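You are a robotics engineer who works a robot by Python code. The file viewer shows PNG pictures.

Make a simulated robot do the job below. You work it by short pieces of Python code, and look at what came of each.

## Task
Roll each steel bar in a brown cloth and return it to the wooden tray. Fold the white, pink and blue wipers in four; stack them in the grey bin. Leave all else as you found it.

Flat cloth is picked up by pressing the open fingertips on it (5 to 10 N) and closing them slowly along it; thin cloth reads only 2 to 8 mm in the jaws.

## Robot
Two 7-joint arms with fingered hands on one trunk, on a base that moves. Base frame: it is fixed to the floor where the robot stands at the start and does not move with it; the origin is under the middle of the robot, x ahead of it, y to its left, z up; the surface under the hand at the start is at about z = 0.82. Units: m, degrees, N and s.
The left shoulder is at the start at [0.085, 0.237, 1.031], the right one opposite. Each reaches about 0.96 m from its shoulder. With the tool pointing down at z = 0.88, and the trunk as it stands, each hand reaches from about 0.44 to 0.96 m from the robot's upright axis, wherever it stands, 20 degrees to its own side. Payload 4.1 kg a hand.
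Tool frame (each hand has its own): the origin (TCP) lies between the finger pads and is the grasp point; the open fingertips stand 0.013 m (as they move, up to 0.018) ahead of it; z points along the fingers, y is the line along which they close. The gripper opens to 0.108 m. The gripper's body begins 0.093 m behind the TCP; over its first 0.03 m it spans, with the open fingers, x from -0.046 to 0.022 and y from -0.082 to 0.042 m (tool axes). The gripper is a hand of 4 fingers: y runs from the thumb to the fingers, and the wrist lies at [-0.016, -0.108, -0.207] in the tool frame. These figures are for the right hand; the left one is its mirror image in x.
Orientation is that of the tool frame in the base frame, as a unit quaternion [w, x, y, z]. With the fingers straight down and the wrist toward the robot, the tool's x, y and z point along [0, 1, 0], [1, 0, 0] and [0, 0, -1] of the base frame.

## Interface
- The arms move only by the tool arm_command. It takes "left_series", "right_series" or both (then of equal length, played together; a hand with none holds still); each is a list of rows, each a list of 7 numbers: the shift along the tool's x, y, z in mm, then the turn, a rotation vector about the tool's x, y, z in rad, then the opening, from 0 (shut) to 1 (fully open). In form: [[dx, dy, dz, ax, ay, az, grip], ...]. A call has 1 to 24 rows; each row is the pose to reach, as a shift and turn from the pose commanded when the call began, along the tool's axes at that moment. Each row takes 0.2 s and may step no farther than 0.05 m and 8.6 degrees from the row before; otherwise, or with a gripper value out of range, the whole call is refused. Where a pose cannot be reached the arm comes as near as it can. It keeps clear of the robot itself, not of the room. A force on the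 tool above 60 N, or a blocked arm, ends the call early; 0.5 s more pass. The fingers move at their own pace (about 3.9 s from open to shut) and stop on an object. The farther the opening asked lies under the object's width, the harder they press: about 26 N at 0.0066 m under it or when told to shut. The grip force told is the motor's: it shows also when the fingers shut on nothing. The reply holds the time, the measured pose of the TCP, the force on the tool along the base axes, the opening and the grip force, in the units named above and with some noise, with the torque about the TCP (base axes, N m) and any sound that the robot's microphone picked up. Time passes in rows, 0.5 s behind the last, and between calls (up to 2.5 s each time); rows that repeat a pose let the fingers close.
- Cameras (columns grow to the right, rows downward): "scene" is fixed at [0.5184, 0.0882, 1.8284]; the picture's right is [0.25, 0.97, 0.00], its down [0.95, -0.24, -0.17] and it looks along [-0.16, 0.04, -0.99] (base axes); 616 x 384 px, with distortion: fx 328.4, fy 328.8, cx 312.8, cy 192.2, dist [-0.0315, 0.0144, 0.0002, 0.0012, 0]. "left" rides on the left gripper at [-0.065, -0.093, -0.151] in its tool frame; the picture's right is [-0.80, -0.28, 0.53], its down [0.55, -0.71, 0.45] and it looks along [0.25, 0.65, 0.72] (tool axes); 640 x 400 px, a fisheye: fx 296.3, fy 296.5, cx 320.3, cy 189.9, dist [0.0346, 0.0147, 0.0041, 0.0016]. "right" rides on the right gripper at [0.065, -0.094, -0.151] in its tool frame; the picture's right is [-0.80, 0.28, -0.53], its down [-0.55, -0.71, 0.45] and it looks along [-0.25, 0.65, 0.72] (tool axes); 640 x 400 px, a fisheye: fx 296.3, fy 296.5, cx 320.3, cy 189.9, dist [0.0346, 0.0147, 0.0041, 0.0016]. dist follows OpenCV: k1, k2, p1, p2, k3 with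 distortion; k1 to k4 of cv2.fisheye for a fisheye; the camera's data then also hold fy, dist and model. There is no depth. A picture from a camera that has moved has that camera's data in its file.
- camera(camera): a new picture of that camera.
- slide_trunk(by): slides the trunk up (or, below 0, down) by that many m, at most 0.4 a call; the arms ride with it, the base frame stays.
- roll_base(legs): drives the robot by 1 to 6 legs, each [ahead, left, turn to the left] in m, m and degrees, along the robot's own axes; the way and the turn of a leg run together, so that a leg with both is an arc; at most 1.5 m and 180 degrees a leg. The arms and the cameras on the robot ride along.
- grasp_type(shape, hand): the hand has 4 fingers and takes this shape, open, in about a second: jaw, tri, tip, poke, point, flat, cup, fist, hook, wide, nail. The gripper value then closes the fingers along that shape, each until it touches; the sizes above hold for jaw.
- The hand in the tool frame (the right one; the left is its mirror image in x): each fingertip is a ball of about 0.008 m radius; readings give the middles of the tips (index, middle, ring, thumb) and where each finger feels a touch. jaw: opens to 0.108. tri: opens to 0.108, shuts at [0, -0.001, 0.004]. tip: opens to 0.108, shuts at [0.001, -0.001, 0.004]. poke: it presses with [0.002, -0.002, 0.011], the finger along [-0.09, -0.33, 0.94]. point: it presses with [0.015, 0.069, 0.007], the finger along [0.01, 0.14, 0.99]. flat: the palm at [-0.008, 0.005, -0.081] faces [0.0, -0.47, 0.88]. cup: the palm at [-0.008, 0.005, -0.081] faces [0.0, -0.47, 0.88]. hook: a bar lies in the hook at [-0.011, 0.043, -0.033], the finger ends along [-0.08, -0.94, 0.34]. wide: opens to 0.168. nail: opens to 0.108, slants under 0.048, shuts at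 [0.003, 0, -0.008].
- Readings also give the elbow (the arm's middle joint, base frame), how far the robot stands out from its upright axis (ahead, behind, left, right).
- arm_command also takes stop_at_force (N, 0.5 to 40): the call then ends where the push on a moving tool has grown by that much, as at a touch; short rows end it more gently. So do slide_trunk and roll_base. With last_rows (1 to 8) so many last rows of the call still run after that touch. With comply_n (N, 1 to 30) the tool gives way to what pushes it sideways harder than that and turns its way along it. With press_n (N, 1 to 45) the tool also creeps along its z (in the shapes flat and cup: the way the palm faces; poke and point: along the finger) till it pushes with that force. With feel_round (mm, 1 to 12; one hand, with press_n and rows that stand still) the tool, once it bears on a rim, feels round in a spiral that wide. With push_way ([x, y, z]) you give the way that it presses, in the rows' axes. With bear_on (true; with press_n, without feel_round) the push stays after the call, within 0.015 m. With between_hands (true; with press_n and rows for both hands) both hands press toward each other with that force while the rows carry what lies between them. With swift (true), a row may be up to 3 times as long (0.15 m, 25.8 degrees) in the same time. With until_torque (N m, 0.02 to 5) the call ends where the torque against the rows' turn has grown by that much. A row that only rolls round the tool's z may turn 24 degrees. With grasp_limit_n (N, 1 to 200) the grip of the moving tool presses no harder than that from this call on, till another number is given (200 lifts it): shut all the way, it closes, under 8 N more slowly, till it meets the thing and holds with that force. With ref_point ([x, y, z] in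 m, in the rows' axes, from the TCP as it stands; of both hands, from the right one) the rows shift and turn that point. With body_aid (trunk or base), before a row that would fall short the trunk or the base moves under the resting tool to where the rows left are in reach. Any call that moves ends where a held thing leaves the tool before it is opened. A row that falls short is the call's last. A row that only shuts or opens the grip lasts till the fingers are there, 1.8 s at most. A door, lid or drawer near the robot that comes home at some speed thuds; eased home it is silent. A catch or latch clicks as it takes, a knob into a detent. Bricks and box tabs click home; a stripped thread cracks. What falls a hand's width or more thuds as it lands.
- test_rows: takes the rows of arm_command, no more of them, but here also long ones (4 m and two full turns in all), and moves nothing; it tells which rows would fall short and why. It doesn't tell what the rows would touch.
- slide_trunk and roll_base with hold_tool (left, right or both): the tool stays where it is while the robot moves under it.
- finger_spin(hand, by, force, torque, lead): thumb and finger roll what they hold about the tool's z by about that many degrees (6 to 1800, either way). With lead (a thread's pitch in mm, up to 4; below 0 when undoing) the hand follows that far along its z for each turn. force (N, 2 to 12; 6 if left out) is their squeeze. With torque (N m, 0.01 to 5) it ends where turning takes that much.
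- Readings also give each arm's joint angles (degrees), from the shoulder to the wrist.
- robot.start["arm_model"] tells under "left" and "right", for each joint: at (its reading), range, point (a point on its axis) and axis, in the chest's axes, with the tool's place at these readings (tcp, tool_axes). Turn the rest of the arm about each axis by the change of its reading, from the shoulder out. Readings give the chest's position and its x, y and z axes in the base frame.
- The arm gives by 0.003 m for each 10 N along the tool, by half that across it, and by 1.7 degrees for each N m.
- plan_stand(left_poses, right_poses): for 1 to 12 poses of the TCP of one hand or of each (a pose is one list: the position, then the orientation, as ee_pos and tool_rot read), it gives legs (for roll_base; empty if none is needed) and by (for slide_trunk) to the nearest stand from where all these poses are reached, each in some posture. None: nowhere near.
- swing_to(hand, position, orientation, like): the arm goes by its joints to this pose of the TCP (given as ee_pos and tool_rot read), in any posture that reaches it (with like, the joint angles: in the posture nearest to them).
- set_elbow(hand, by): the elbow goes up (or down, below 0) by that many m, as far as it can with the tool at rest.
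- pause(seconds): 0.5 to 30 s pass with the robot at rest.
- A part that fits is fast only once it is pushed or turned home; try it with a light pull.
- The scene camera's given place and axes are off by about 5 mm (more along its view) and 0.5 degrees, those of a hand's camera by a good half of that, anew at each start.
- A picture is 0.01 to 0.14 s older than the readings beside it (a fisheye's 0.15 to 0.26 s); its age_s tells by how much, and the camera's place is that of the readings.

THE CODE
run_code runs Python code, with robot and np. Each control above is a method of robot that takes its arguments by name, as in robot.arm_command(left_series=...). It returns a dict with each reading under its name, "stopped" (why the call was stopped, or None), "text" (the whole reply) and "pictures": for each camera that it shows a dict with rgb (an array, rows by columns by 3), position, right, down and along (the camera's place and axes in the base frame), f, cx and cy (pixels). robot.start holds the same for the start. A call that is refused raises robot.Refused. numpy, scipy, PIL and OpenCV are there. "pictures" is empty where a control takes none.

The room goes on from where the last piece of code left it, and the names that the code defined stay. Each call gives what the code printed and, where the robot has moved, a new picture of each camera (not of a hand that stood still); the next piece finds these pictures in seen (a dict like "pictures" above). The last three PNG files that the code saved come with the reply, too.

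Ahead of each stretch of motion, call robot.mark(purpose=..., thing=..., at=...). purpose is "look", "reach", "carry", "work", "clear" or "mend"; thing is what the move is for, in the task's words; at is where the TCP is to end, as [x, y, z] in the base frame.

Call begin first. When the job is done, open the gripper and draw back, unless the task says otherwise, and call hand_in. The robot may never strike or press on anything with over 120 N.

Request:
begin()

```text
The code runs in /workdir/runs/start0.
t: 0.0
left_ee_pos: [0.5851, 0.3354, 0.9605]
left_tool_rot: [-0.001, 0.707, 0.707, -0.001]
left_contact_force: [0.0, 0.0, 0.0]
left_torque: [0.0, 0.0, 0.0]
left_gripper_width: 0.1076
left_gripper_force: 0.1
left_shape: jaw
left_fingertips: [[-0.0095, 0.0606, 0.0041], [0.0094, 0.0621, 0.0038], [0.0273, 0.0615, -0.0002], [0.007, -0.0612, 0.0021]]
left_joint angles: [45.0, 64.4, -12.7, 128.5, 63.8, -103.7, 52.4]
left_elbow: [0.295, 0.55, 0.9551]
right_ee_pos: [0.6654, -0.1094, 1.0592]
right_tool_rot: [-0.001, 0.707, 0.707, -0.001]
right_contact_force: [0.0, 0.0, 0.0]
right_torque: [0.0, 0.0, 0.0]
right_gripper_width: 0.1079
right_gripper_force: 0.0
right_shape: jaw
right_fingertips: [[0.0089, 0.0616, 0.0038], [-0.0097, 0.0614, 0.0038], [-0.0273, 0.0617, -0.0007], [-0.0075, -0.0618, 0.0017]]
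right_joint angles: [97.0, 53.0, -56.7, 86.2, -106.0, 91.7, -127.8]
right_elbow: [0.413, -0.409, 1.162]
trunk travel left (down, up): [-0.532, 0.408]
robot x, y, heading: [-0.0019, -0.0042, -0.3]
stands out: [0.75, 0.29, 0.63, 0.49]
chest position: [0.0044, 0.0008, 1.0247]
chest axes: [[1.0, 0.0, -0.0042], [0.0, 1.0, -0.0008], [0.0042, 0.0008, 1.0]]
at 0 s; pictures: scene, right, left
```

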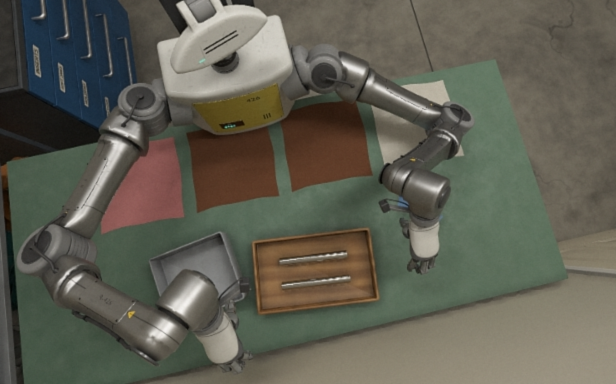

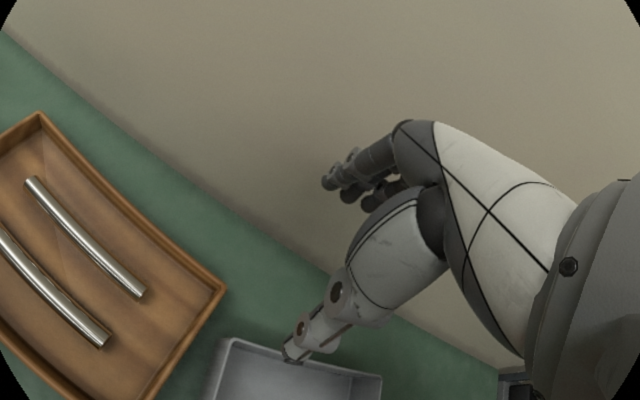

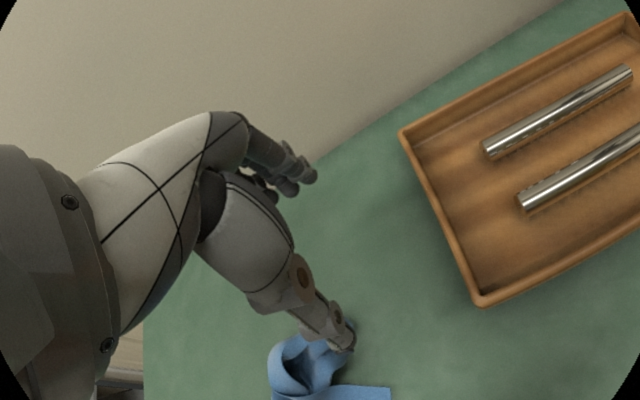

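```python
import numpy as np, cv2, json
from PIL import Image
S=robot.start
print(S.keys())
for k,v in S.items():
    if k not in('pictures','text'): print(k,v)
for c,p in S['pictures'].items():
    print(c,{k:(v if k!='rgb' else v.shape) for k,v in p.items()})
def save(img,name,sc=1,crop=None):
    a=img
    if crop: a=a[crop[1]:crop[3],crop[0]:crop[2]]
    a=cv2.resize(a,None,fx=sc,fy=sc,interpolation=cv2.INTER_CUBIC)
    Image.fromarray(a).save(name)
save(S['pictures']['scene']['rgb'],'s.png',3)
save(S['pictures']['left']['rgb'],'l.png',2)
save(S['pictures']['right']['rgb'],'r.png',2)
```

```text
dict_keys(['stopped', 'text', 't', 'left_ee_pos', 'left_tool_rot', 'left_contact_force', 'left_torque', 'left_gripper_width', 'left_gripper_force', 'left_shape', 'left_fingertips', 'left_joint angles', 'left_elbow', 'right_ee_pos', 'right_tool_rot', 'right_contact_force', 'right_torque', 'right_gripper_width', 'right_gripper_force', 'right_shape', 'right_fingertips', 'right_joint angles', 'right_elbow', 'trunk travel left (down, up)', 'robot x, y, heading', 'stands out', 'chest position', 'chest axes', 'pictures', 'arm_model'])
stopped None
t 0.0
left_ee_pos [0.5851, 0.3354, 0.9605]
left_tool_rot [-0.001, 0.707, 0.707, -0.001]
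left_contact_force [0.0, 0.0, 0.0]
left_torque [0.0, 0.0, 0.0]
left_gripper_width 0.1076
left_gripper_force 0.1
left_shape jaw
left_fingertips [[-0.0095, 0.0606, 0.0041], [0.0094, 0.0621, 0.0038], [0.0273, 0.0615, -0.0002], [0.007, -0.0612, 0.0021]]
left_joint angles [45.0, 64.4, -12.7, 128.5, 63.8, -103.7, 52.4]
left_elbow [0.295, 0.55, 0.9551]
right_ee_pos [0.6654, -0.1094, 1.0592]
right_tool_rot [-0.001, 0.707, 0.707, -0.001]
right_contact_force [0.0, 0.0, 0.0]
right_torque [0.0, 0.0, 0.0]
right_gripper_width 0.1079
right_gripper_force 0.0
right_shape jaw
right_fingertips [[0.0089, 0.0616, 0.0038], [-0.0097, 0.0614, 0.0038], [-0.0273, 0.0617, -0.0007], [-0.0075, -0.0618, 0.0017]]
right_joint angles [97.0, 53.0, -56.7, 86.2, -106.0, 91.7, -127.8]
right_elbow [0.413, -0.409, 1.162]
trunk travel left (down, up) [-0.532, 0.408]
robot x, y, heading [-0.0019, -0.0042, -0.3]
stands out [0.75, 0.29, 0.63, 0.49]
chest position [0.0044, 0.0008, 1.0247]
chest axes [[1.0, 0.0, -0.0042], [0.0, 1.0, -0.0008], [0.0042, 0.0008, 1.0]]
arm_model {'left': {'at': [45.02, 64.44, -12.7, 128.53, 63.79, -103.69, 52.38], 'range': [[-66.0, 170.0], [-23.0, 147.0], [-147.0, 147.0], [2.0, 144.0], [-164.0, 164.0], [-115.0, 115.0], [-172.0, 172.0]], 'point': [[0.0656, 0.1648, 0.0007], [0.081, 0.2365, 0.0069], [0.1363, 0.3334, -0.0205], [0.2905, 0.5496, -0.0684], [0.3527, 0.4829, -0.0065], [0.4672, 0.3497, 0.1478], [0.5006, 0.3498, 0.1041]], 'axis': [[0.0013, -0.9551, -0.2963], [0.704, -0.2096, 0.6786], [-0.4812, -0.8435, 0.2387], [0.3549, -0.4364, -0.8268], [-0.3274, 0.7704, -0.5471], [-0.629, -0.6098, -0.4823], [-0.6077, -0.0014, 0.7942]], 'slides': [False, False, False, False, False, False, False], 'tcp': [0.577, 0.3338, -0.0584], 'tool_axes': [[-0.0001, 1.0, 0.0016], [1.0, 0.0001, 0.0073], [0.0073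, 0.0016, -1.0]]}, 'right': {'at': [96.98, 52.97, -56.71, 86.2, -106.05, 91.66, -127.8], 'range': [[-66.0, 170.0], [-23.0, 147.0], [-147.0, 147.0], [2.0, 144.0], [-164.0, 164.0], [-115.0, 115.0], [-172.0, 172.0]], 'point': [[0.0656, -0.1665, 0.0004], [0.0871, -0.2329, 0.0238], [0.1795, -0.2937, 0.0548], [0.4082, -0.4096, 0.1391], [0.4822, -0.3447, 0.1887], [0.5466, -0.1275, 0.2464], [0.58, -0.1275, 0.2027]], 'axis': [[-0.0013, -0.9556, 0.2947], [0.1255, -0.2926, -0.948], [0.8041, -0.5297, 0.2699], [-0.4238, -0.1925, 0.8851], [0.4692, 0.7891, 0.3963], [-0.6274, 0.6138, -0.4793], [0.6076, 0.0008, -0.7943]], 'slides': [False, False, False, False, False, False, False], 'tcp': [0.6563, -0.1111, 0.0402], 'tool_axes': [[0.0003, 1.0, 0.0013], [1.0, -0.0003, 0.0073], [0.0073, 0.0013, -1.0]]}}
scene {'position': array([0.5184, 0.0882, 1.8284]), 'right': array([0.2471, 0.969 , 0.    ]), 'down': array([ 0.9549, -0.2435, -0.1696]), 'along': array([-0.1643,  0.0419, -0.9855]), 'f': 328.4, 'cx': 312.8, 'cy': 192.2, 'fy': 328.8, 'dist': array([-0.0315,  0.0144,  0.0002,  0.0012,  0.    ]), 'model': 'radial', 'age_s': 0.037, 'rgb': (384, 616, 3)}
right {'position': array([ 0.5722, -0.0437,  1.2097]), 'right': array([ 0.2831, -0.7976,  0.5327]), 'down': array([-0.7073, -0.5487, -0.4456]), 'along': array([ 0.6478, -0.2507, -0.7195]), 'f': 296.3, 'cx': 320.3, 'cy': 189.9, 'fy': 296.5, 'dist': array([0.0346, 0.0147, 0.0041, 0.0016]), 'model': 'fisheye', 'age_s': 0.156, 'rgb': (400, 640, 3)}
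left {'position': array([0.491 , 0.2701, 1.1115]), 'right': array([-0.2848, -0.7979, -0.5311]), 'down': array([-0.706 ,  0.5495, -0.4469]), 'along': array([ 0.6485,  0.2477, -0.7199]), 'f': 296.3, 'cx': 320.3, 'cy': 189.9, 'fy': 296.5, 'dist': array([0.0346, 0.0147, 0.0041, 0.0016]), 'model': 'fisheye', 'age_s': 0.201, 'rgb': (400, 640, 3)}
at 0 s; pictures: s.png, l.png, r.png
```

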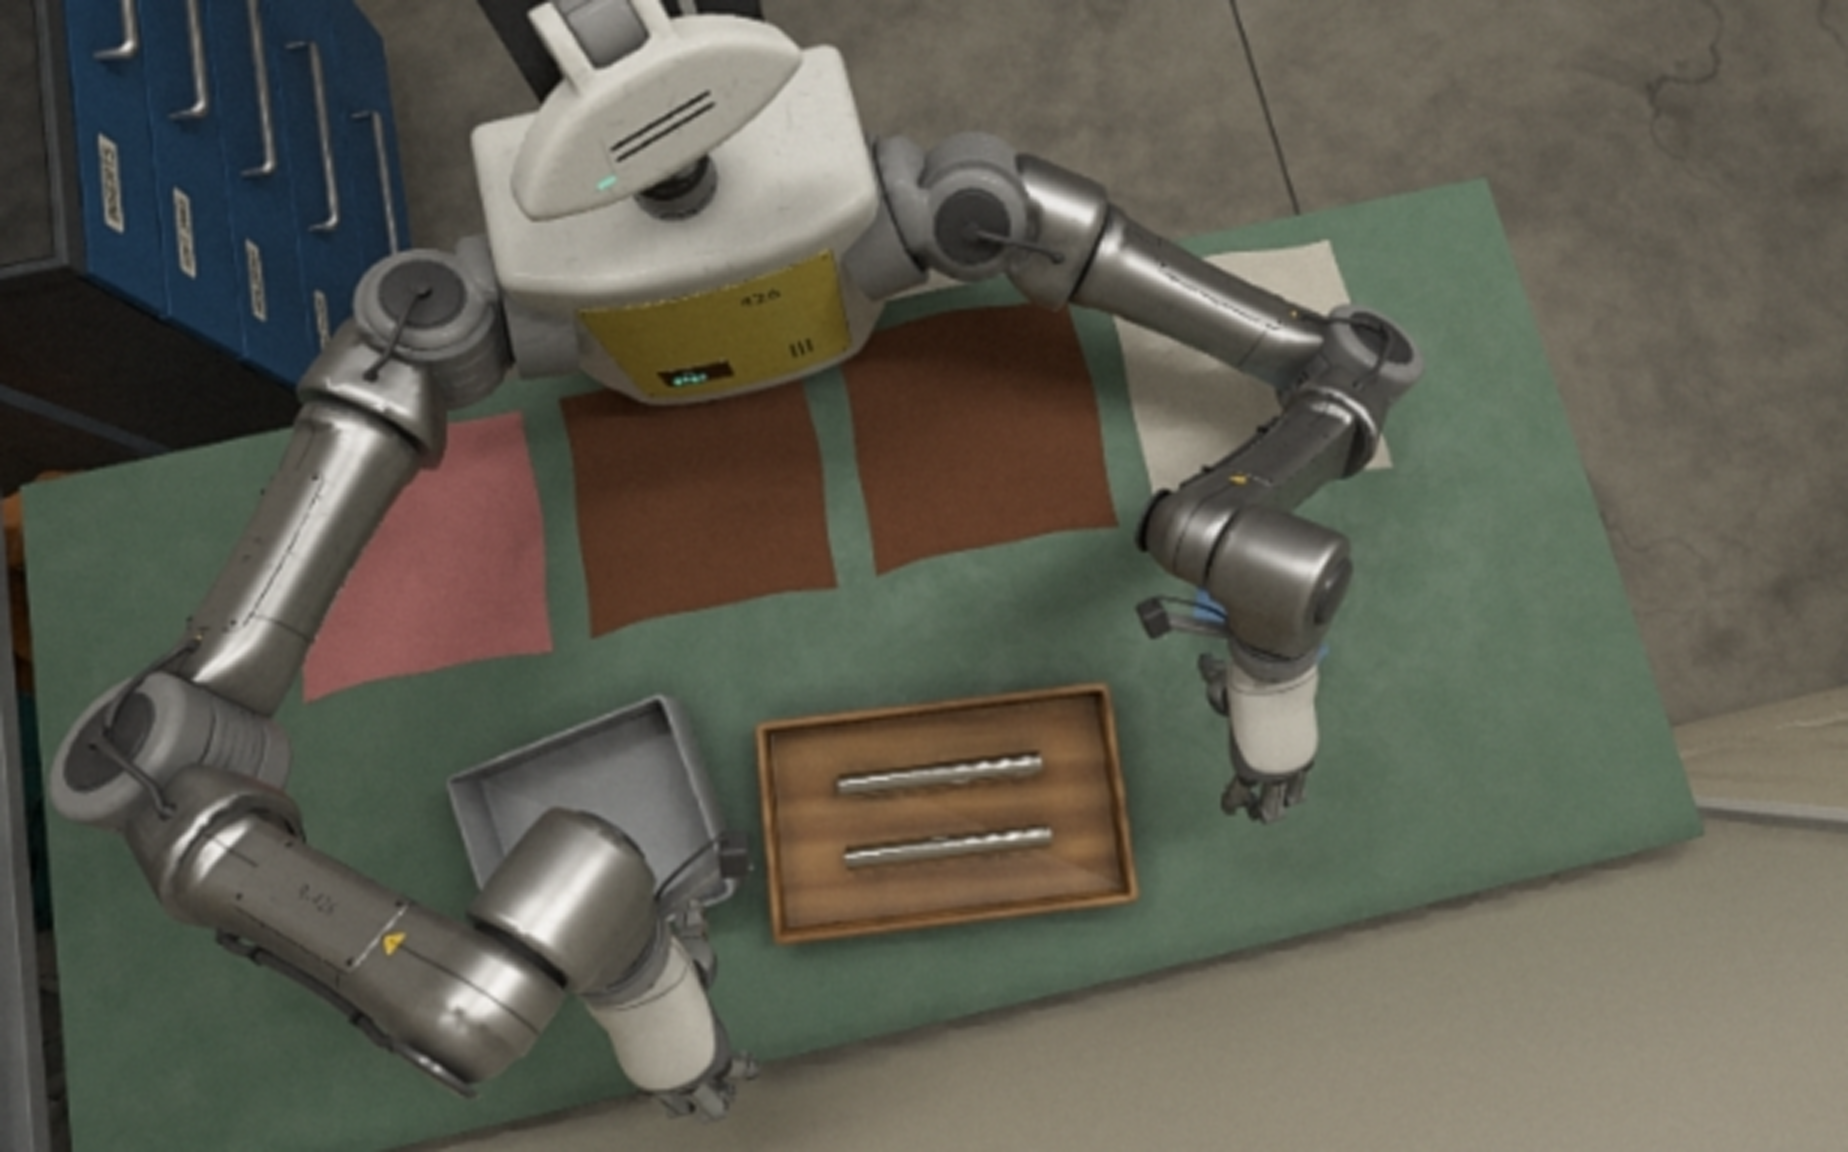

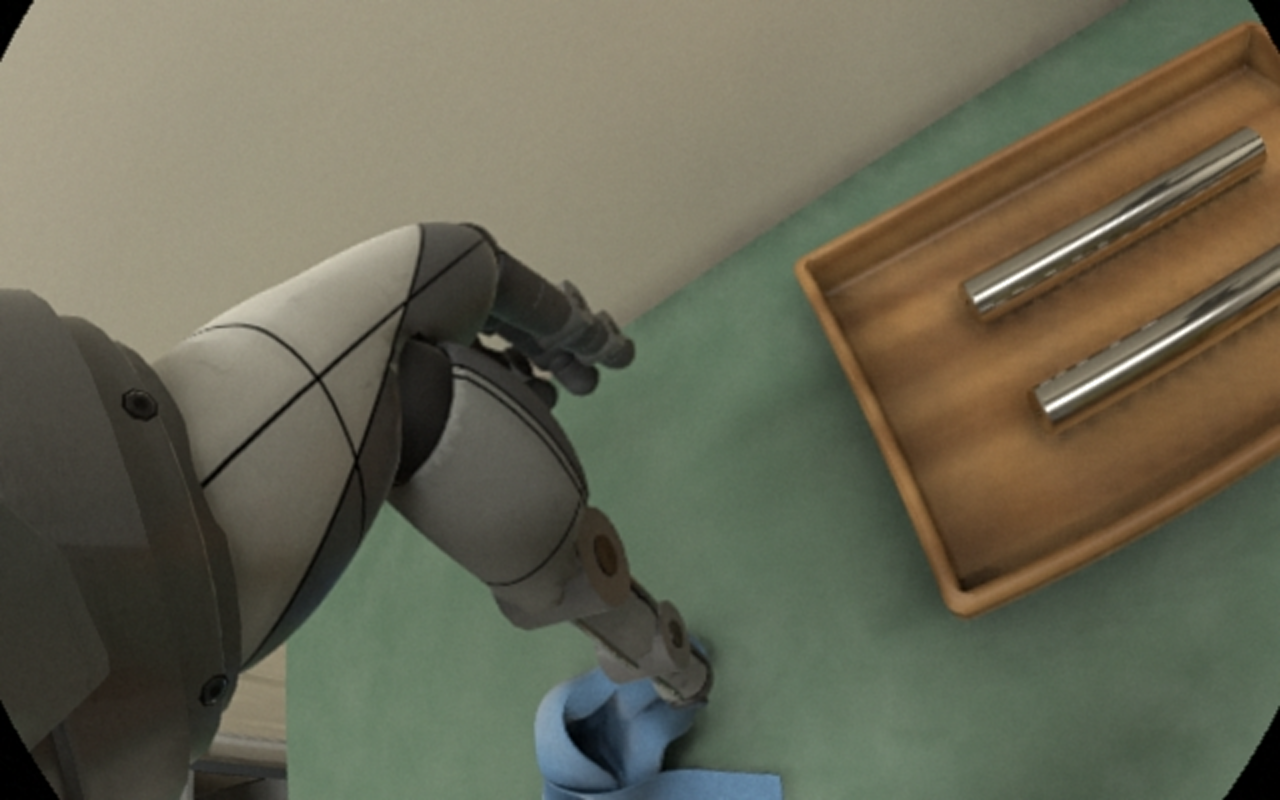

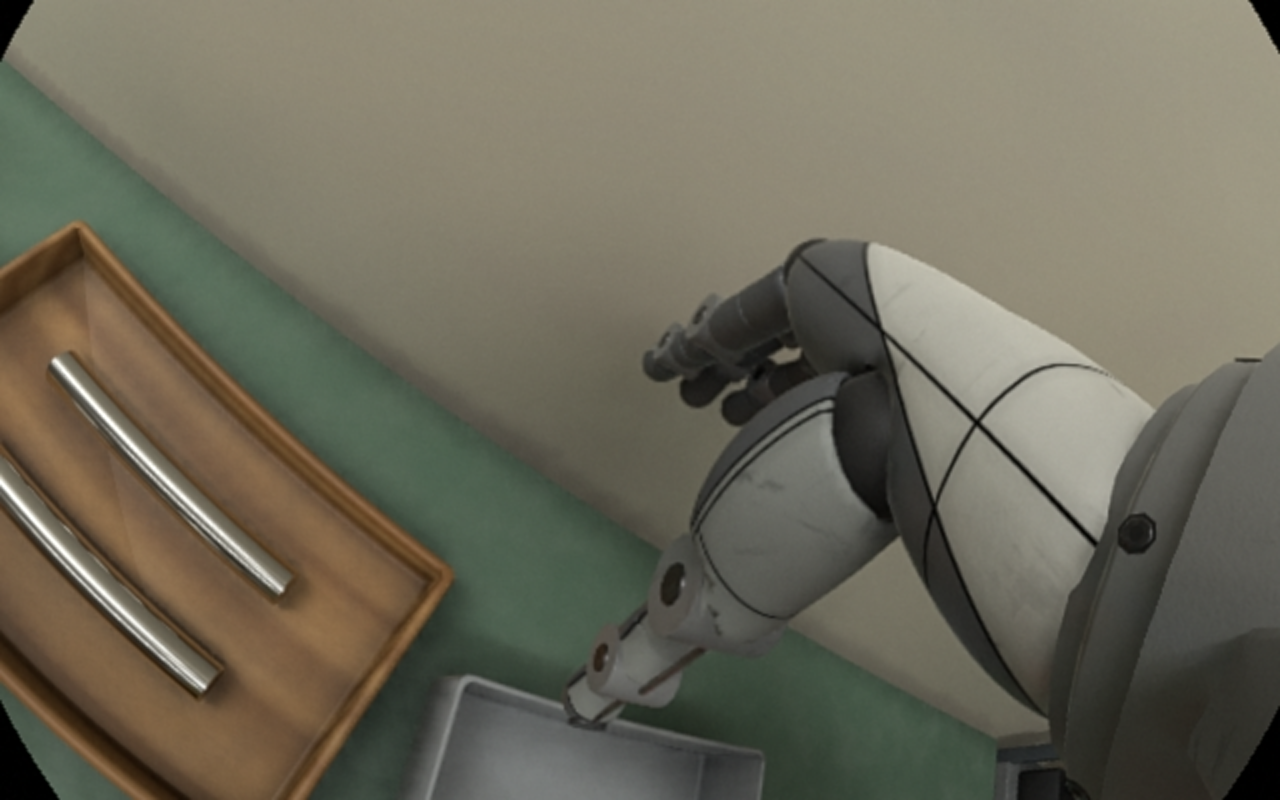

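```python
from scipy.spatial.transform import Rotation as Rot, Slerp
from PIL import ImageDraw
def KD(p):
    return np.array([[p['f'],0,p['cx']],[0,p.get('fy',p['f']),p['cy']],[0,0,1.]]),np.array(p['dist'],float)
def Rc(p): return np.array([p['right'],p['down'],p['along']])
def ray(p,u,v):
    K,D=KD(p); pt=np.array([[[u,v]]],float)
    if p['model']=='fisheye': n=cv2.fisheye.undistortPoints(pt,K,D)[0,0]
    else: n=cv2.undistortPoints(pt,K,D)[0,0]
    d=Rc(p).T@np.array([n[0],n[1],1.]); return d/np.linalg.norm(d)
def hit(p,u,v,z):
    d=ray(p,u,v); o=np.array(p['position']); return o+d*(z-o[2])/d[2]
def proj(p,P):
    P=np.asarray(P,float).reshape(-1,3); c=(P-np.array(p['position']))@Rc(p).T
    K,D=KD(p)
    if p['model']=='fisheye':
        r=np.hypot(c[:,0],c[:,1]); th=np.arctan2(r,c[:,2])
        td=th*(1+D[0]*th**2+D[1]*th**4+D[2]*th**6+D[3]*th**8)
        x=c[:,0]/np.maximum(r,1e-9)*td; y=c[:,1]/np.maximum(r,1e-9)*td
        x[th>1.5]=1e3
    else:
        a=c[:,0]/c[:,2]; b=c[:,1]/c[:,2]; r2=a*a+b*b
        k=1+D[0]*r2+D[1]*r2**2+D[4]*r2**3
        x=a*k+2*D[2]*a*b+D[3]*(r2+2*a*a); y=b*k+D[2]*(r2+2*b*b)+2*D[3]*a*b
    return np.stack([K[0,0]*x+K[0,2],K[1,1]*y+K[1,2]],1)
def tri(obs):
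    A=np.zeros((3,3));b=np.zeros(3)
    L=[]
    for p,u,v in obs:
        d=ray(p,u,v);o=np.array(p['position']);M=np.eye(3)-np.outer(d,d);A+=M;b+=M@o;L.append((M,o))
    X=np.linalg.solve(A,b); return X,[round(float(np.linalg.norm(M@(X-o))),4) for M,o in L]
def ortho(p,name,xr=(0.05,0.85),yr=(-0.75,0.9),z=0.82,ppm=1000,grid=0.05,gamma=1.0,marks=()):
    # picture: up = +x, left = +y
    H=int((xr[1]-xr[0])*ppm);W=int((yr[1]-yr[0])*ppm)
    X,Y=np.meshgrid(xr[1]-(np.arange(H)+.5)/ppm,yr[1]-(np.arange(W)+.5)/ppm,indexing='ij')
    uv=proj(p,np.stack([X.ravel(),Y.ravel(),np.full(X.size,z)],1)).astype(np.float32)
    im=cv2.remap(p['rgb'],uv[:,0].reshape(H,W),uv[:,1].reshape(H,W),cv2.INTER_CUBIC)
    if gamma!=1: im=(255*(im/255.)**gamma).astype(np.uint8)
    I=Image.fromarray(im);d=ImageDraw.Draw(I,'RGBA')
    if grid:
        for x in np.arange(np.ceil(xr[0]/grid-1e-6)*grid,xr[1]+1e-6,grid):
            r=(xr[1]-x)*ppm; d.line([(0,r),(W,r)],fill=(255,255,0,60)); d.text((2,r-11),'%.2f'%x,fill=(255,255,0,255))
        for y in np.arange(np.ceil(yr[0]/grid-1e-6)*grid,yr[1]+1e-6,grid):
            c=(yr[1]-y)*ppm; d.line([(c,0),(c,H)],fill=(255,255,0,60)); d.text((c+2,2),'%.2f'%y,fill=(255,255,0,255))
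    for m in marks:
        r=(xr[1]-m[0])*ppm;c=(yr[1]-m[1])*ppm; d.ellipse([c-3,r-3,c+3,r+3],outline=(255,0,0,255))
    if name: I.save(name)
    return im
P0=S['pictures']
ortho(P0['scene'],'o.png',gamma=0.8)
ortho(P0['left'],'ol.png',xr=(0.35,0.85),yr=(-0.1,0.6),ppm=1500)
ortho(P0['right'],'or.png',xr=(0.35,0.85),yr=(-0.4,0.3),ppm=1500)
sc,L,R=P0['scene'],P0['left'],P0['right']
print('tray far-left rim',tri([(sc,1137/3,900/3),(L,800/2,265/2),(R,80/2,226/2)]))
print('tray near-left rim',tri([(sc,1107/3,687/3),(L,962/2,612/2)]))
print('tray far-right rim',tri([(sc,778/3,942/3),(L,1252/2,28/2),(R,452/2,574/2)]))
print('far bar left',tri([(sc,1051/3,835/3),(L,972/2,303/2),(R,60/2,364/2)]))
print('far bar right',tri([(sc,845/3,858/3),(L,1258/2,150/2),(R,284/2,586/2)]))
print('near bar left',tri([(sc,1041/3,763/3),(L,1044/2,410/2)]))
print('near bar right',tri([(sc,839/3,787/3),(R,210/2,680/2)]))
```

```text
tray far-left rim (array([0.71409561, 0.2372287 , 0.86017998]), [0.0099, 0.0076, 0.0069])
tray near-left rim (array([0.51148906, 0.26408405, 0.88089445]), [0.0091, 0.0091])
tray far-right rim (array([ 0.67107415, -0.10159597,  0.8506213 ]), [0.0127, 0.0087, 0.0046])
far bar left (array([0.63984935, 0.17681595, 0.844523  ]), [0.0124, 0.008, 0.0064])
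far bar right (array([ 0.6129237 , -0.02090968,  0.83780802]), [0.014, 0.0072, 0.0069])
near bar left (array([0.56696539, 0.18696628, 0.85355828]), [0.0102, 0.0102])
near bar right (array([ 0.54213511, -0.01276584,  0.84256222]), [0.0101, 0.0101])
at 0 s; pictures: o.png, ol.png, or.png
```

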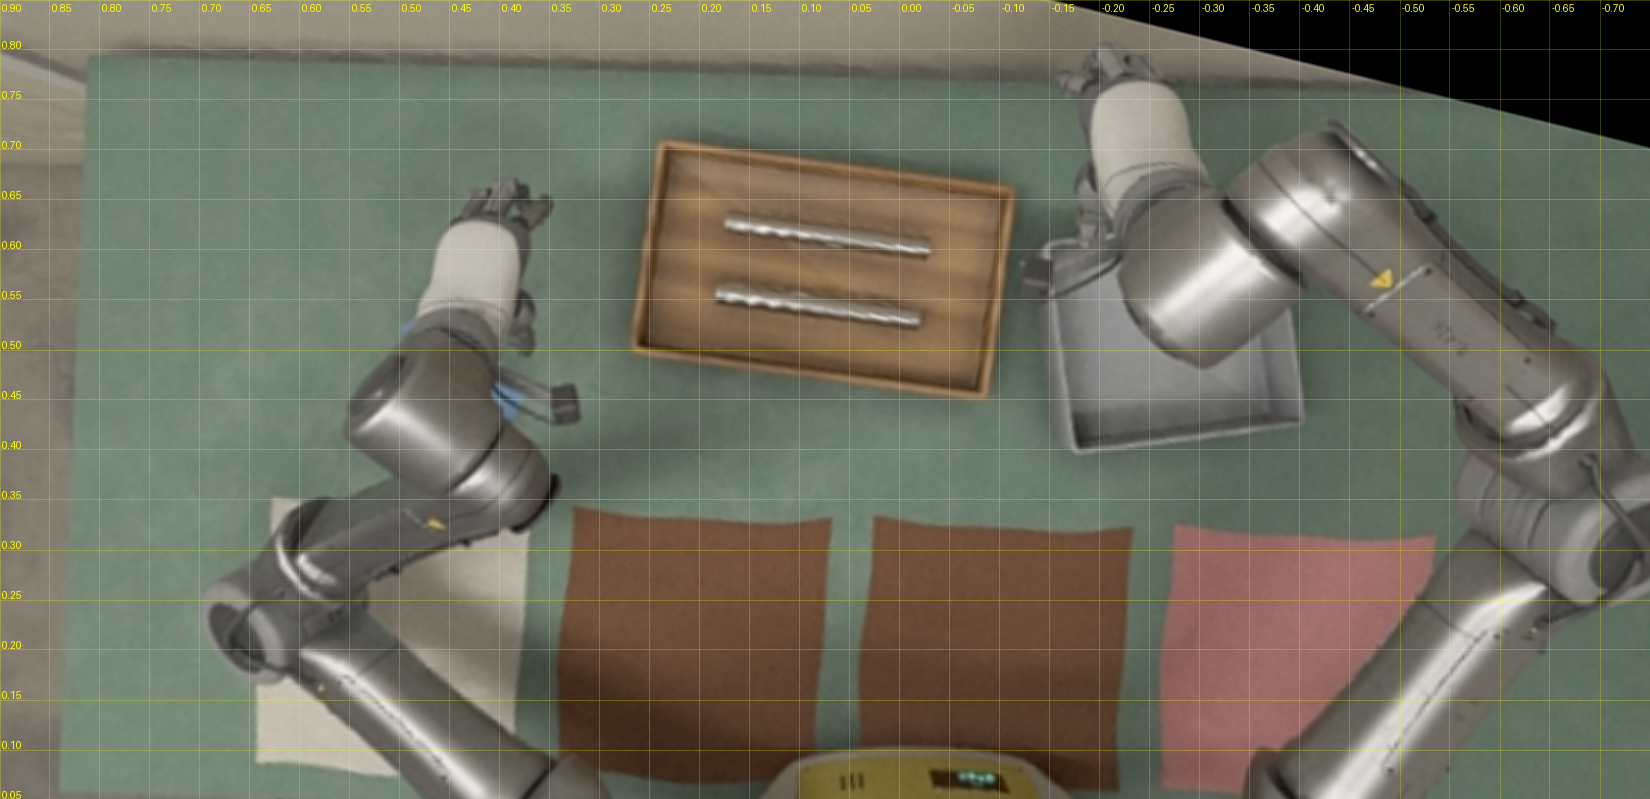

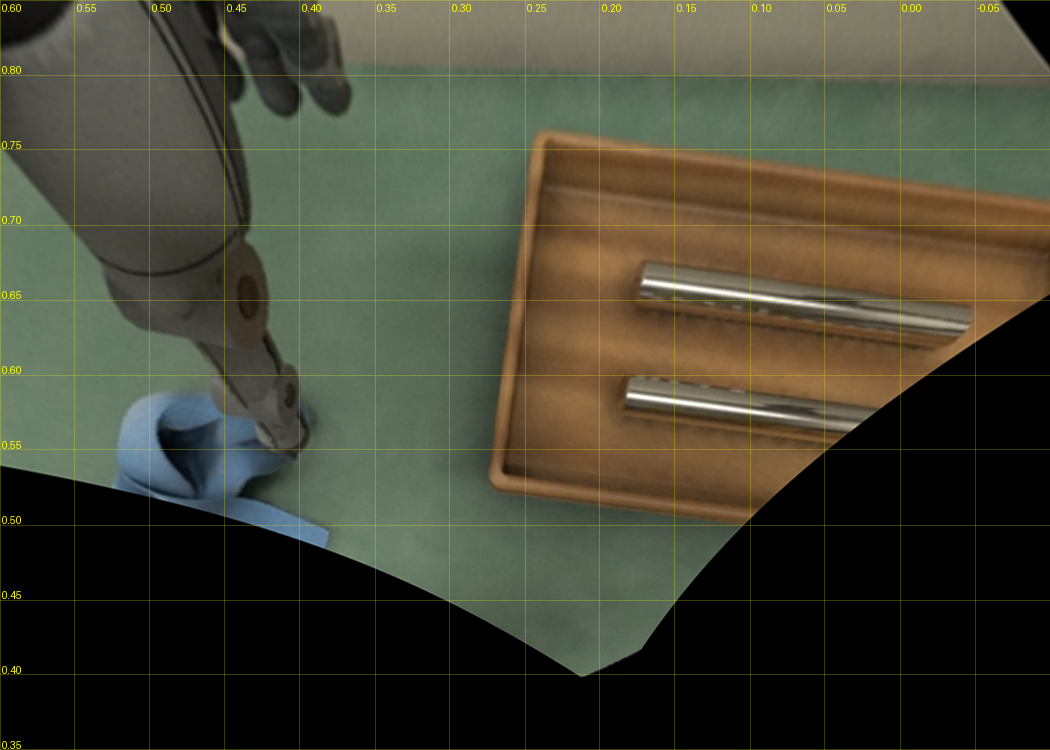

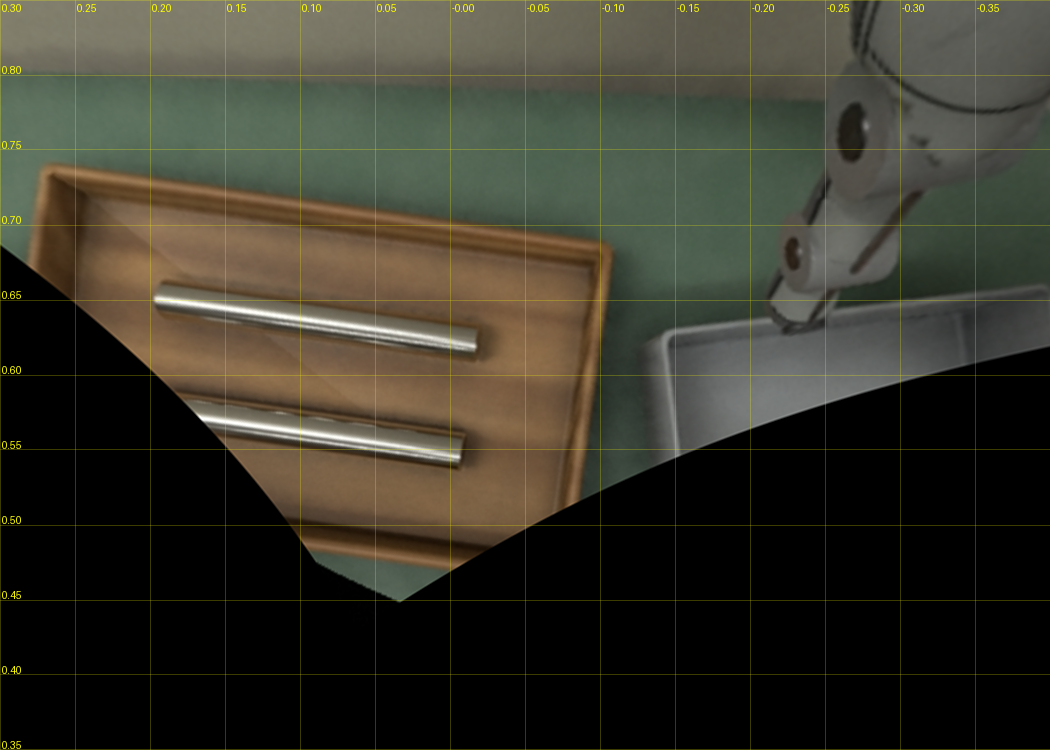

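```python
ortho(sc,'floor.png',xr=(-1.3,0.6),yr=(-1.4,1.6),z=0.0,ppm=500,grid=0.2,gamma=0.7)
for n,(u,v) in dict(cab_bottom1=(385,40),cab_bottom2=(412,250),cab_b3=(300,400)).items():
    print(n,hit(sc,u/3,v/3,0.0))
for z in (0.8,0.9,1.0): print('cab top corner',z,hit(sc,80/3,265/3,z),hit(sc,65/3,0,z))
print('table corners',[hit(sc,u/3,v/3,0.82).round(3) for u,v in [(22,485),(1485,180),(1702,833),(70,1150)]])
save(sc['rgb'],'a.png',6,(130,0,330,150))
AM=S['arm_model']
def q2R(q): return Rot.from_quat([q[1],q[2],q[3],q[0]]).as_matrix()
def R2q(R):
    q=Rot.from_matrix(R).as_quat(); return [float(q[3]),float(q[0]),float(q[1]),float(q[2])]
def fk(h,q):
    m=AM[h]; R=np.eye(3); t=np.zeros(3); pts=[];axs=[]
    for i in range(7):
        a=np.array(m['axis'][i]);a=a/np.linalg.norm(a);p=np.array(m['point'][i])
        pts.append(R@p+t);axs.append(R@a)
        Ri=Rot.from_rotvec(a*np.radians(q[i]-m['at'][i])).as_matrix()
        t=R@(p-Ri@p)+t; R=R@Ri
    return R@np.array(m['tcp'])+t, R@np.array(m['tool_axes']).T, np.array(pts),np.array(axs)
for h in('left','right'):
    p,Rr,pts,axs=fk(h,AM[h]['at'])
    print(h,np.array(S['chest axes']).T@p+S['chest position'],S[h+'_ee_pos'])
    print([round(float(np.linalg.norm(pts[i+1]-pts[i])),3) for i in range(6)])
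print([x for x in dir(robot) if not x.startswith('_')])
```

```text
cab_bottom1 [-1.19040519 -0.68528983  0.        ]
cab_bottom2 [-0.69848345 -0.70113978  0.        ]
cab_b3 [-0.43922326 -0.96653268  0.        ]
cab top corner 0.8 [-0.24573399 -0.73075109  0.8       ] [-0.59521483 -0.7146882   0.8       ]
cab top corner 0.9 [-0.1714308  -0.65111757  0.9       ] [-0.48692867 -0.63661661  0.9       ]
cab top corner 1.0 [-0.09712761 -0.57148405  1.        ] [-0.37864252 -0.55854503  1.        ]
table corners [array([ 0.009, -0.801,  0.82 ]), array([0.063, 0.84 , 0.82 ]), array([0.793, 0.81 , 0.82 ]), array([ 0.685, -0.817,  0.82 ])]
left [0.58115472 0.33455328 0.96360956] [0.5851, 0.3354, 0.9605]
[0.074, 0.115, 0.27, 0.11, 0.234, 0.055]
right [ 0.66086884 -0.11026784  1.06223242] [0.6654, -0.1094, 1.0592]
[0.074, 0.115, 0.27, 0.11, 0.234, 0.055]
['Refused', 'start']
at 0 s; pictures: floor.png, a.png
```

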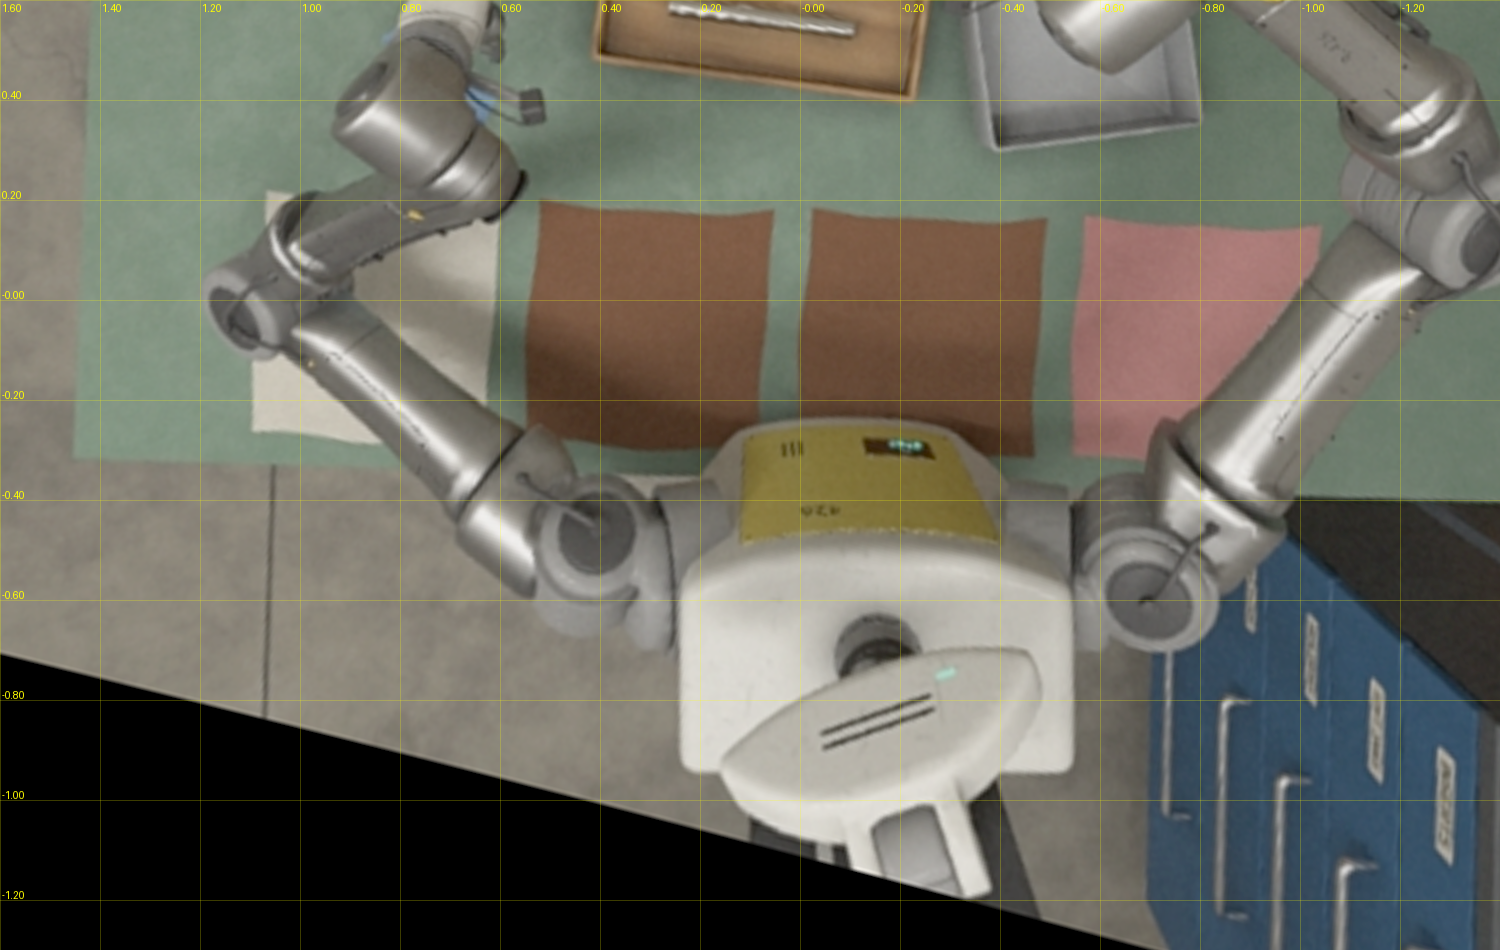

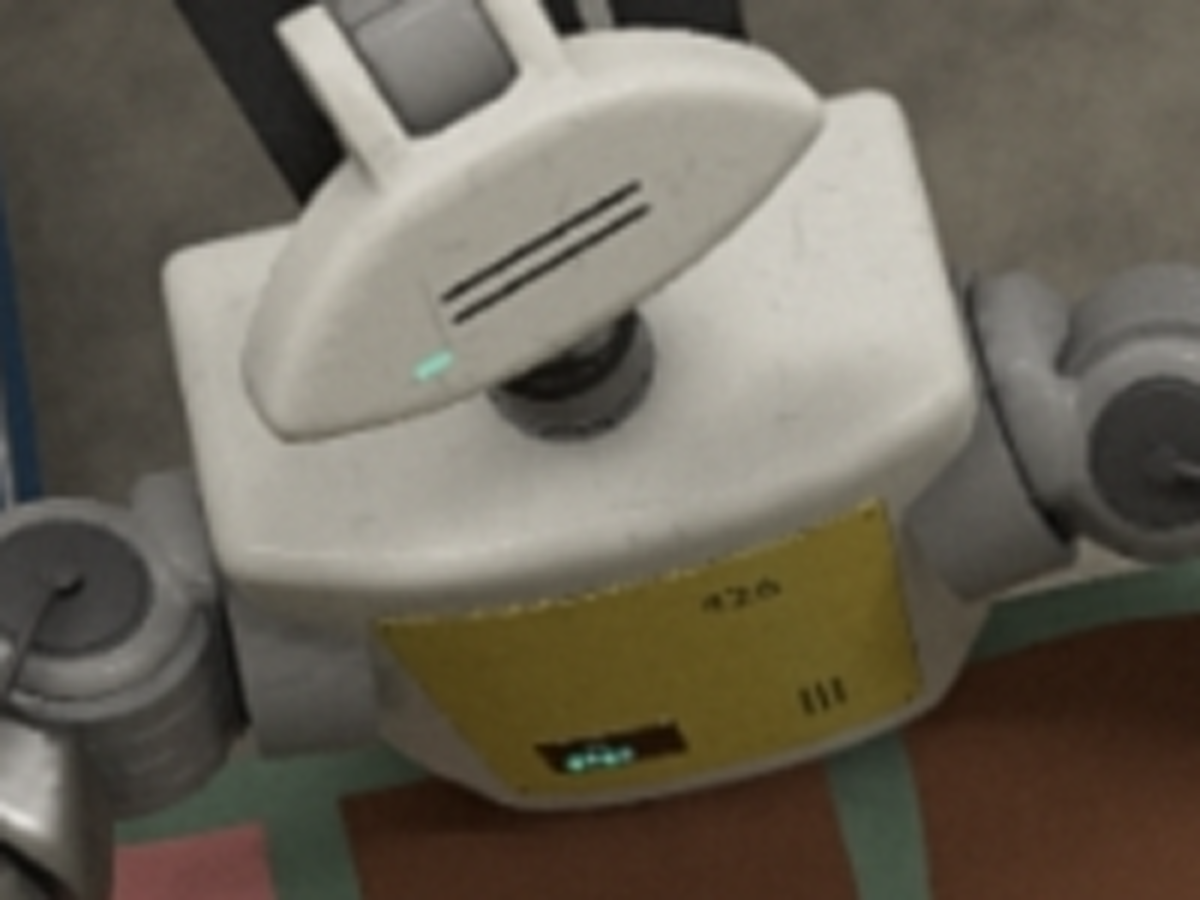

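```python
def tips(r,h):
    return np.array(r[h+'_ee_pos'])+np.array(r[h+'_fingertips'])@q2R(r[h+'_tool_rot']).T
def overlay(p,pts,sc_,crop,gamma=1.0,rad=None):
    a=p['rgb'][crop[1]:crop[3],crop[0]:crop[2]]
    a=cv2.resize(a,None,fx=sc_,fy=sc_,interpolation=cv2.INTER_CUBIC)
    if gamma!=1: a=(255*(a/255.)**gamma).astype(np.uint8)
    a=np.ascontiguousarray(a)
    if len(pts):
        uv=proj(p,pts)
        for P,(u,v) in zip(np.reshape(pts,(-1,3)),uv):
            rr=3 if rad is None else int(rad/np.linalg.norm(P-p['position'])*p['f']*sc_)
            cv2.circle(a,(int((u+.5-crop[0])*sc_),int((v+.5-crop[1])*sc_)),rr,(255,0,0),1)
    return a
a=overlay(L,tips(S,'left'),4,(240,130,400,380),0.7,0.008)
b=overlay(R,tips(S,'right'),4,(240,130,400,380),0.7,0.008)
Image.fromarray(np.hstack([a,b])).save('a.png')
a=overlay(sc,tips(S,'left'),8,(370,180,460,290),0.7,0.008)
b=overlay(sc,tips(S,'right'),8,(180,274,270,384),0.7,0.008)
Image.fromarray(np.hstack([a,b])).save('b.png')
Image.fromarray(overlay(sc,[],6,(140,215,400,325),0.8)).save('c.png')
```

```text
at 0 s; pictures: a.png, b.png, c.png
```

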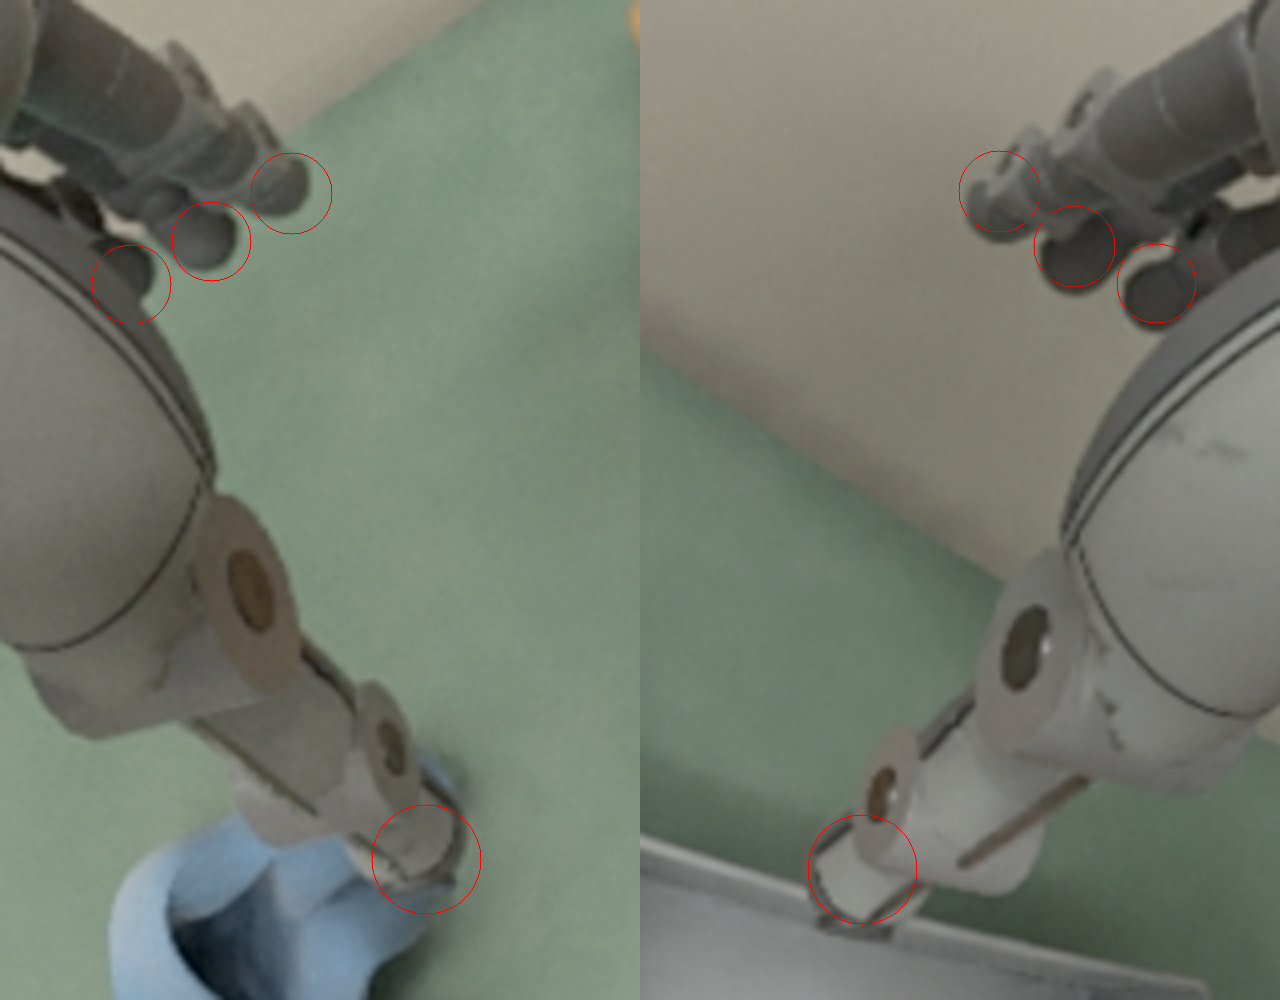

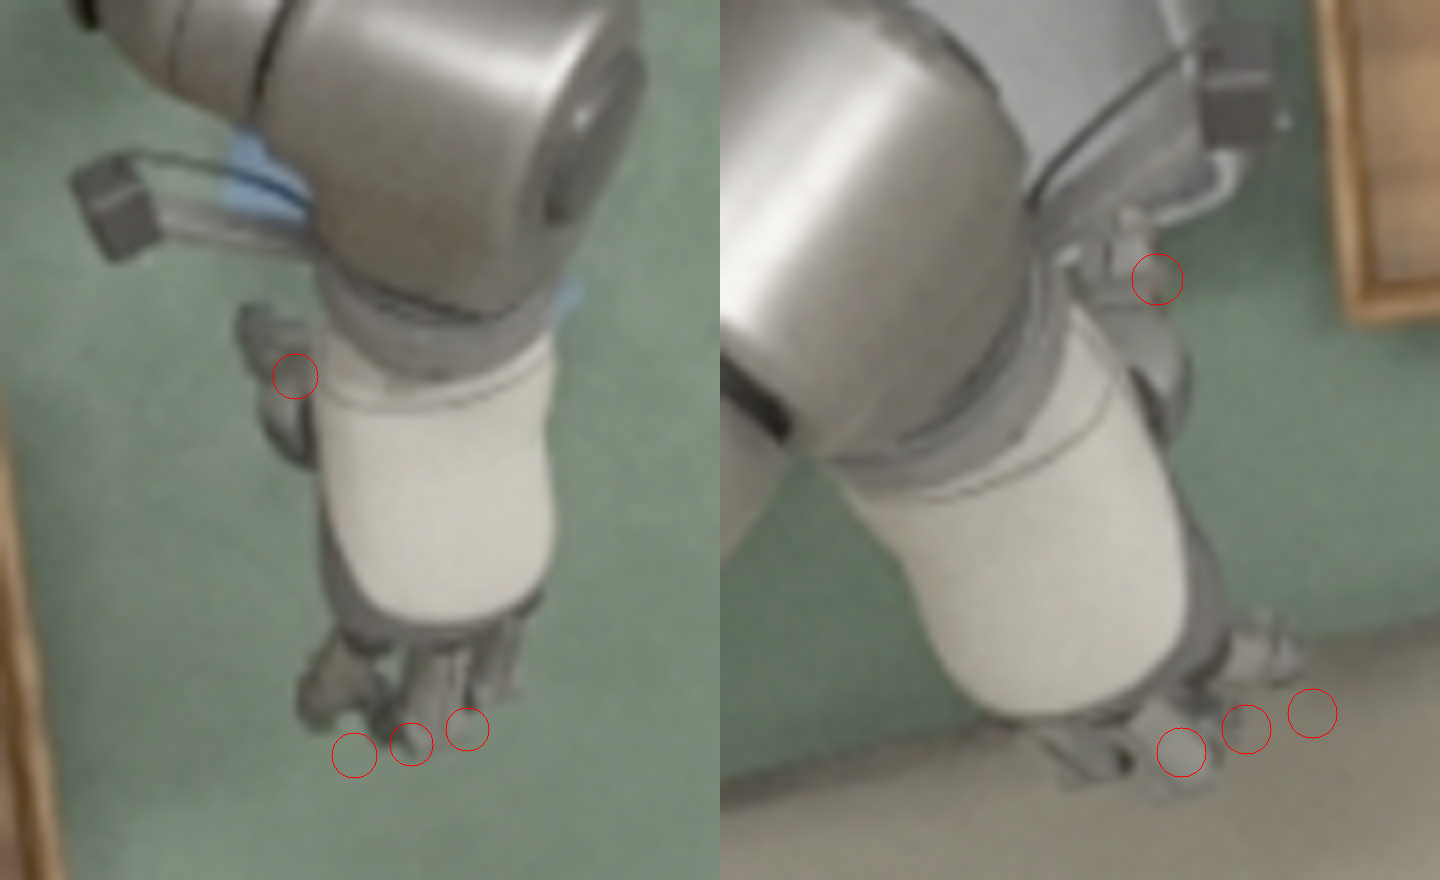

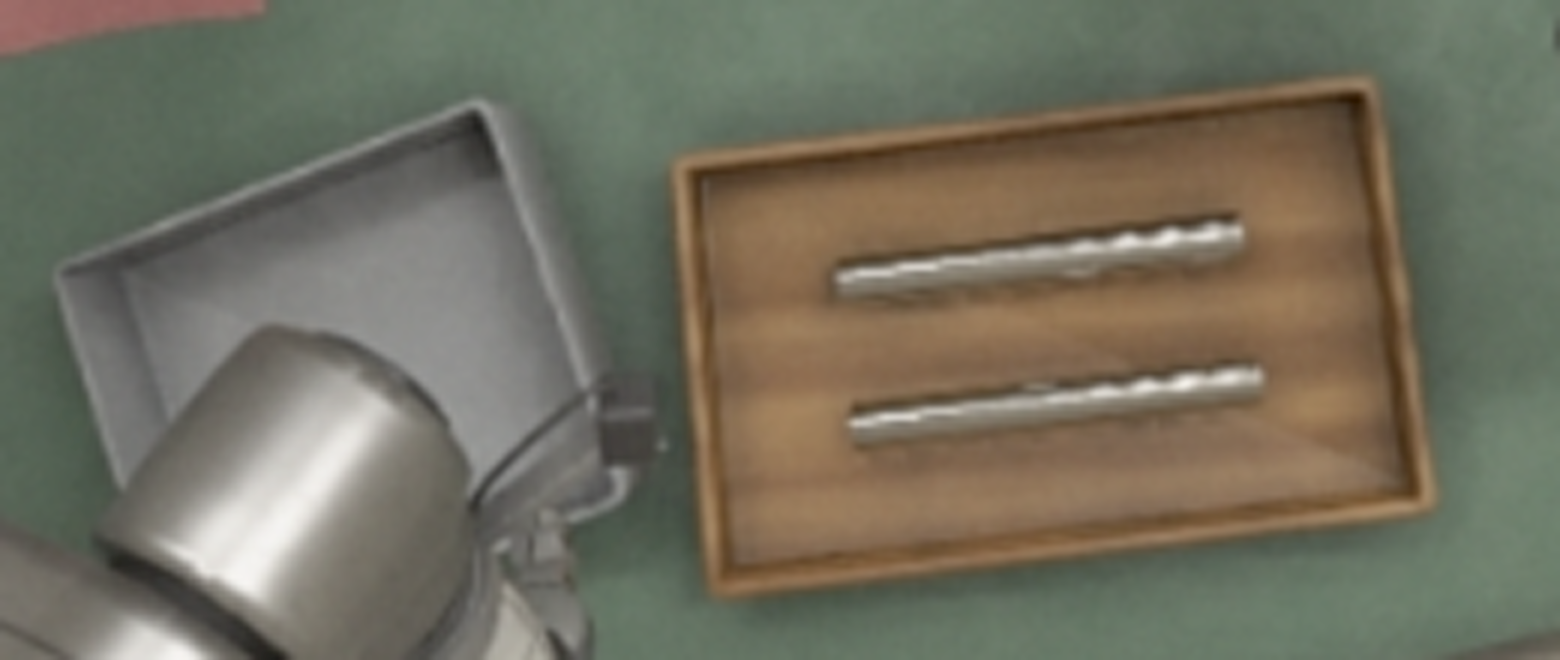

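```python
def tiles(p,cs,half=20,s=8,gamma=0.8):
    out=[]
    pad=cv2.copyMakeBorder(p['rgb'],half,half,half,half,cv2.BORDER_CONSTANT)
    for (u,v) in cs:
        u=int(round(u));v=int(round(v))
        a=cv2.resize(pad[v:v+2*half+1,u:u+2*half+1],None,fx=s,fy=s,interpolation=cv2.INTER_CUBIC)
        a=np.ascontiguousarray((255*(a/255.)**gamma).astype(np.uint8))
        c=int((half+.5)*s)
        cv2.drawMarker(a,(c,c),(255,0,0),cv2.MARKER_CROSS,10,1)
        cv2.putText(a,'%d,%d'%(u,v),(3,14),0,0.5,(255,255,0),1)
        out.append(a)
    return np.hstack(out)
a=tiles(L,[(402,133),(481,303),(626,16),(486,151),(522,204)])
b=tiles(R,[(39,115),(223,287),(30,182),(142,293),(105,340)])
c=tiles(R,[(232,340),(380,377),(498,369),(328,284),(0,32)])
Image.fromarray(np.vstack([a,b,c])).save('a.png')
```

```text
at 0 s; pictures: a.png
```

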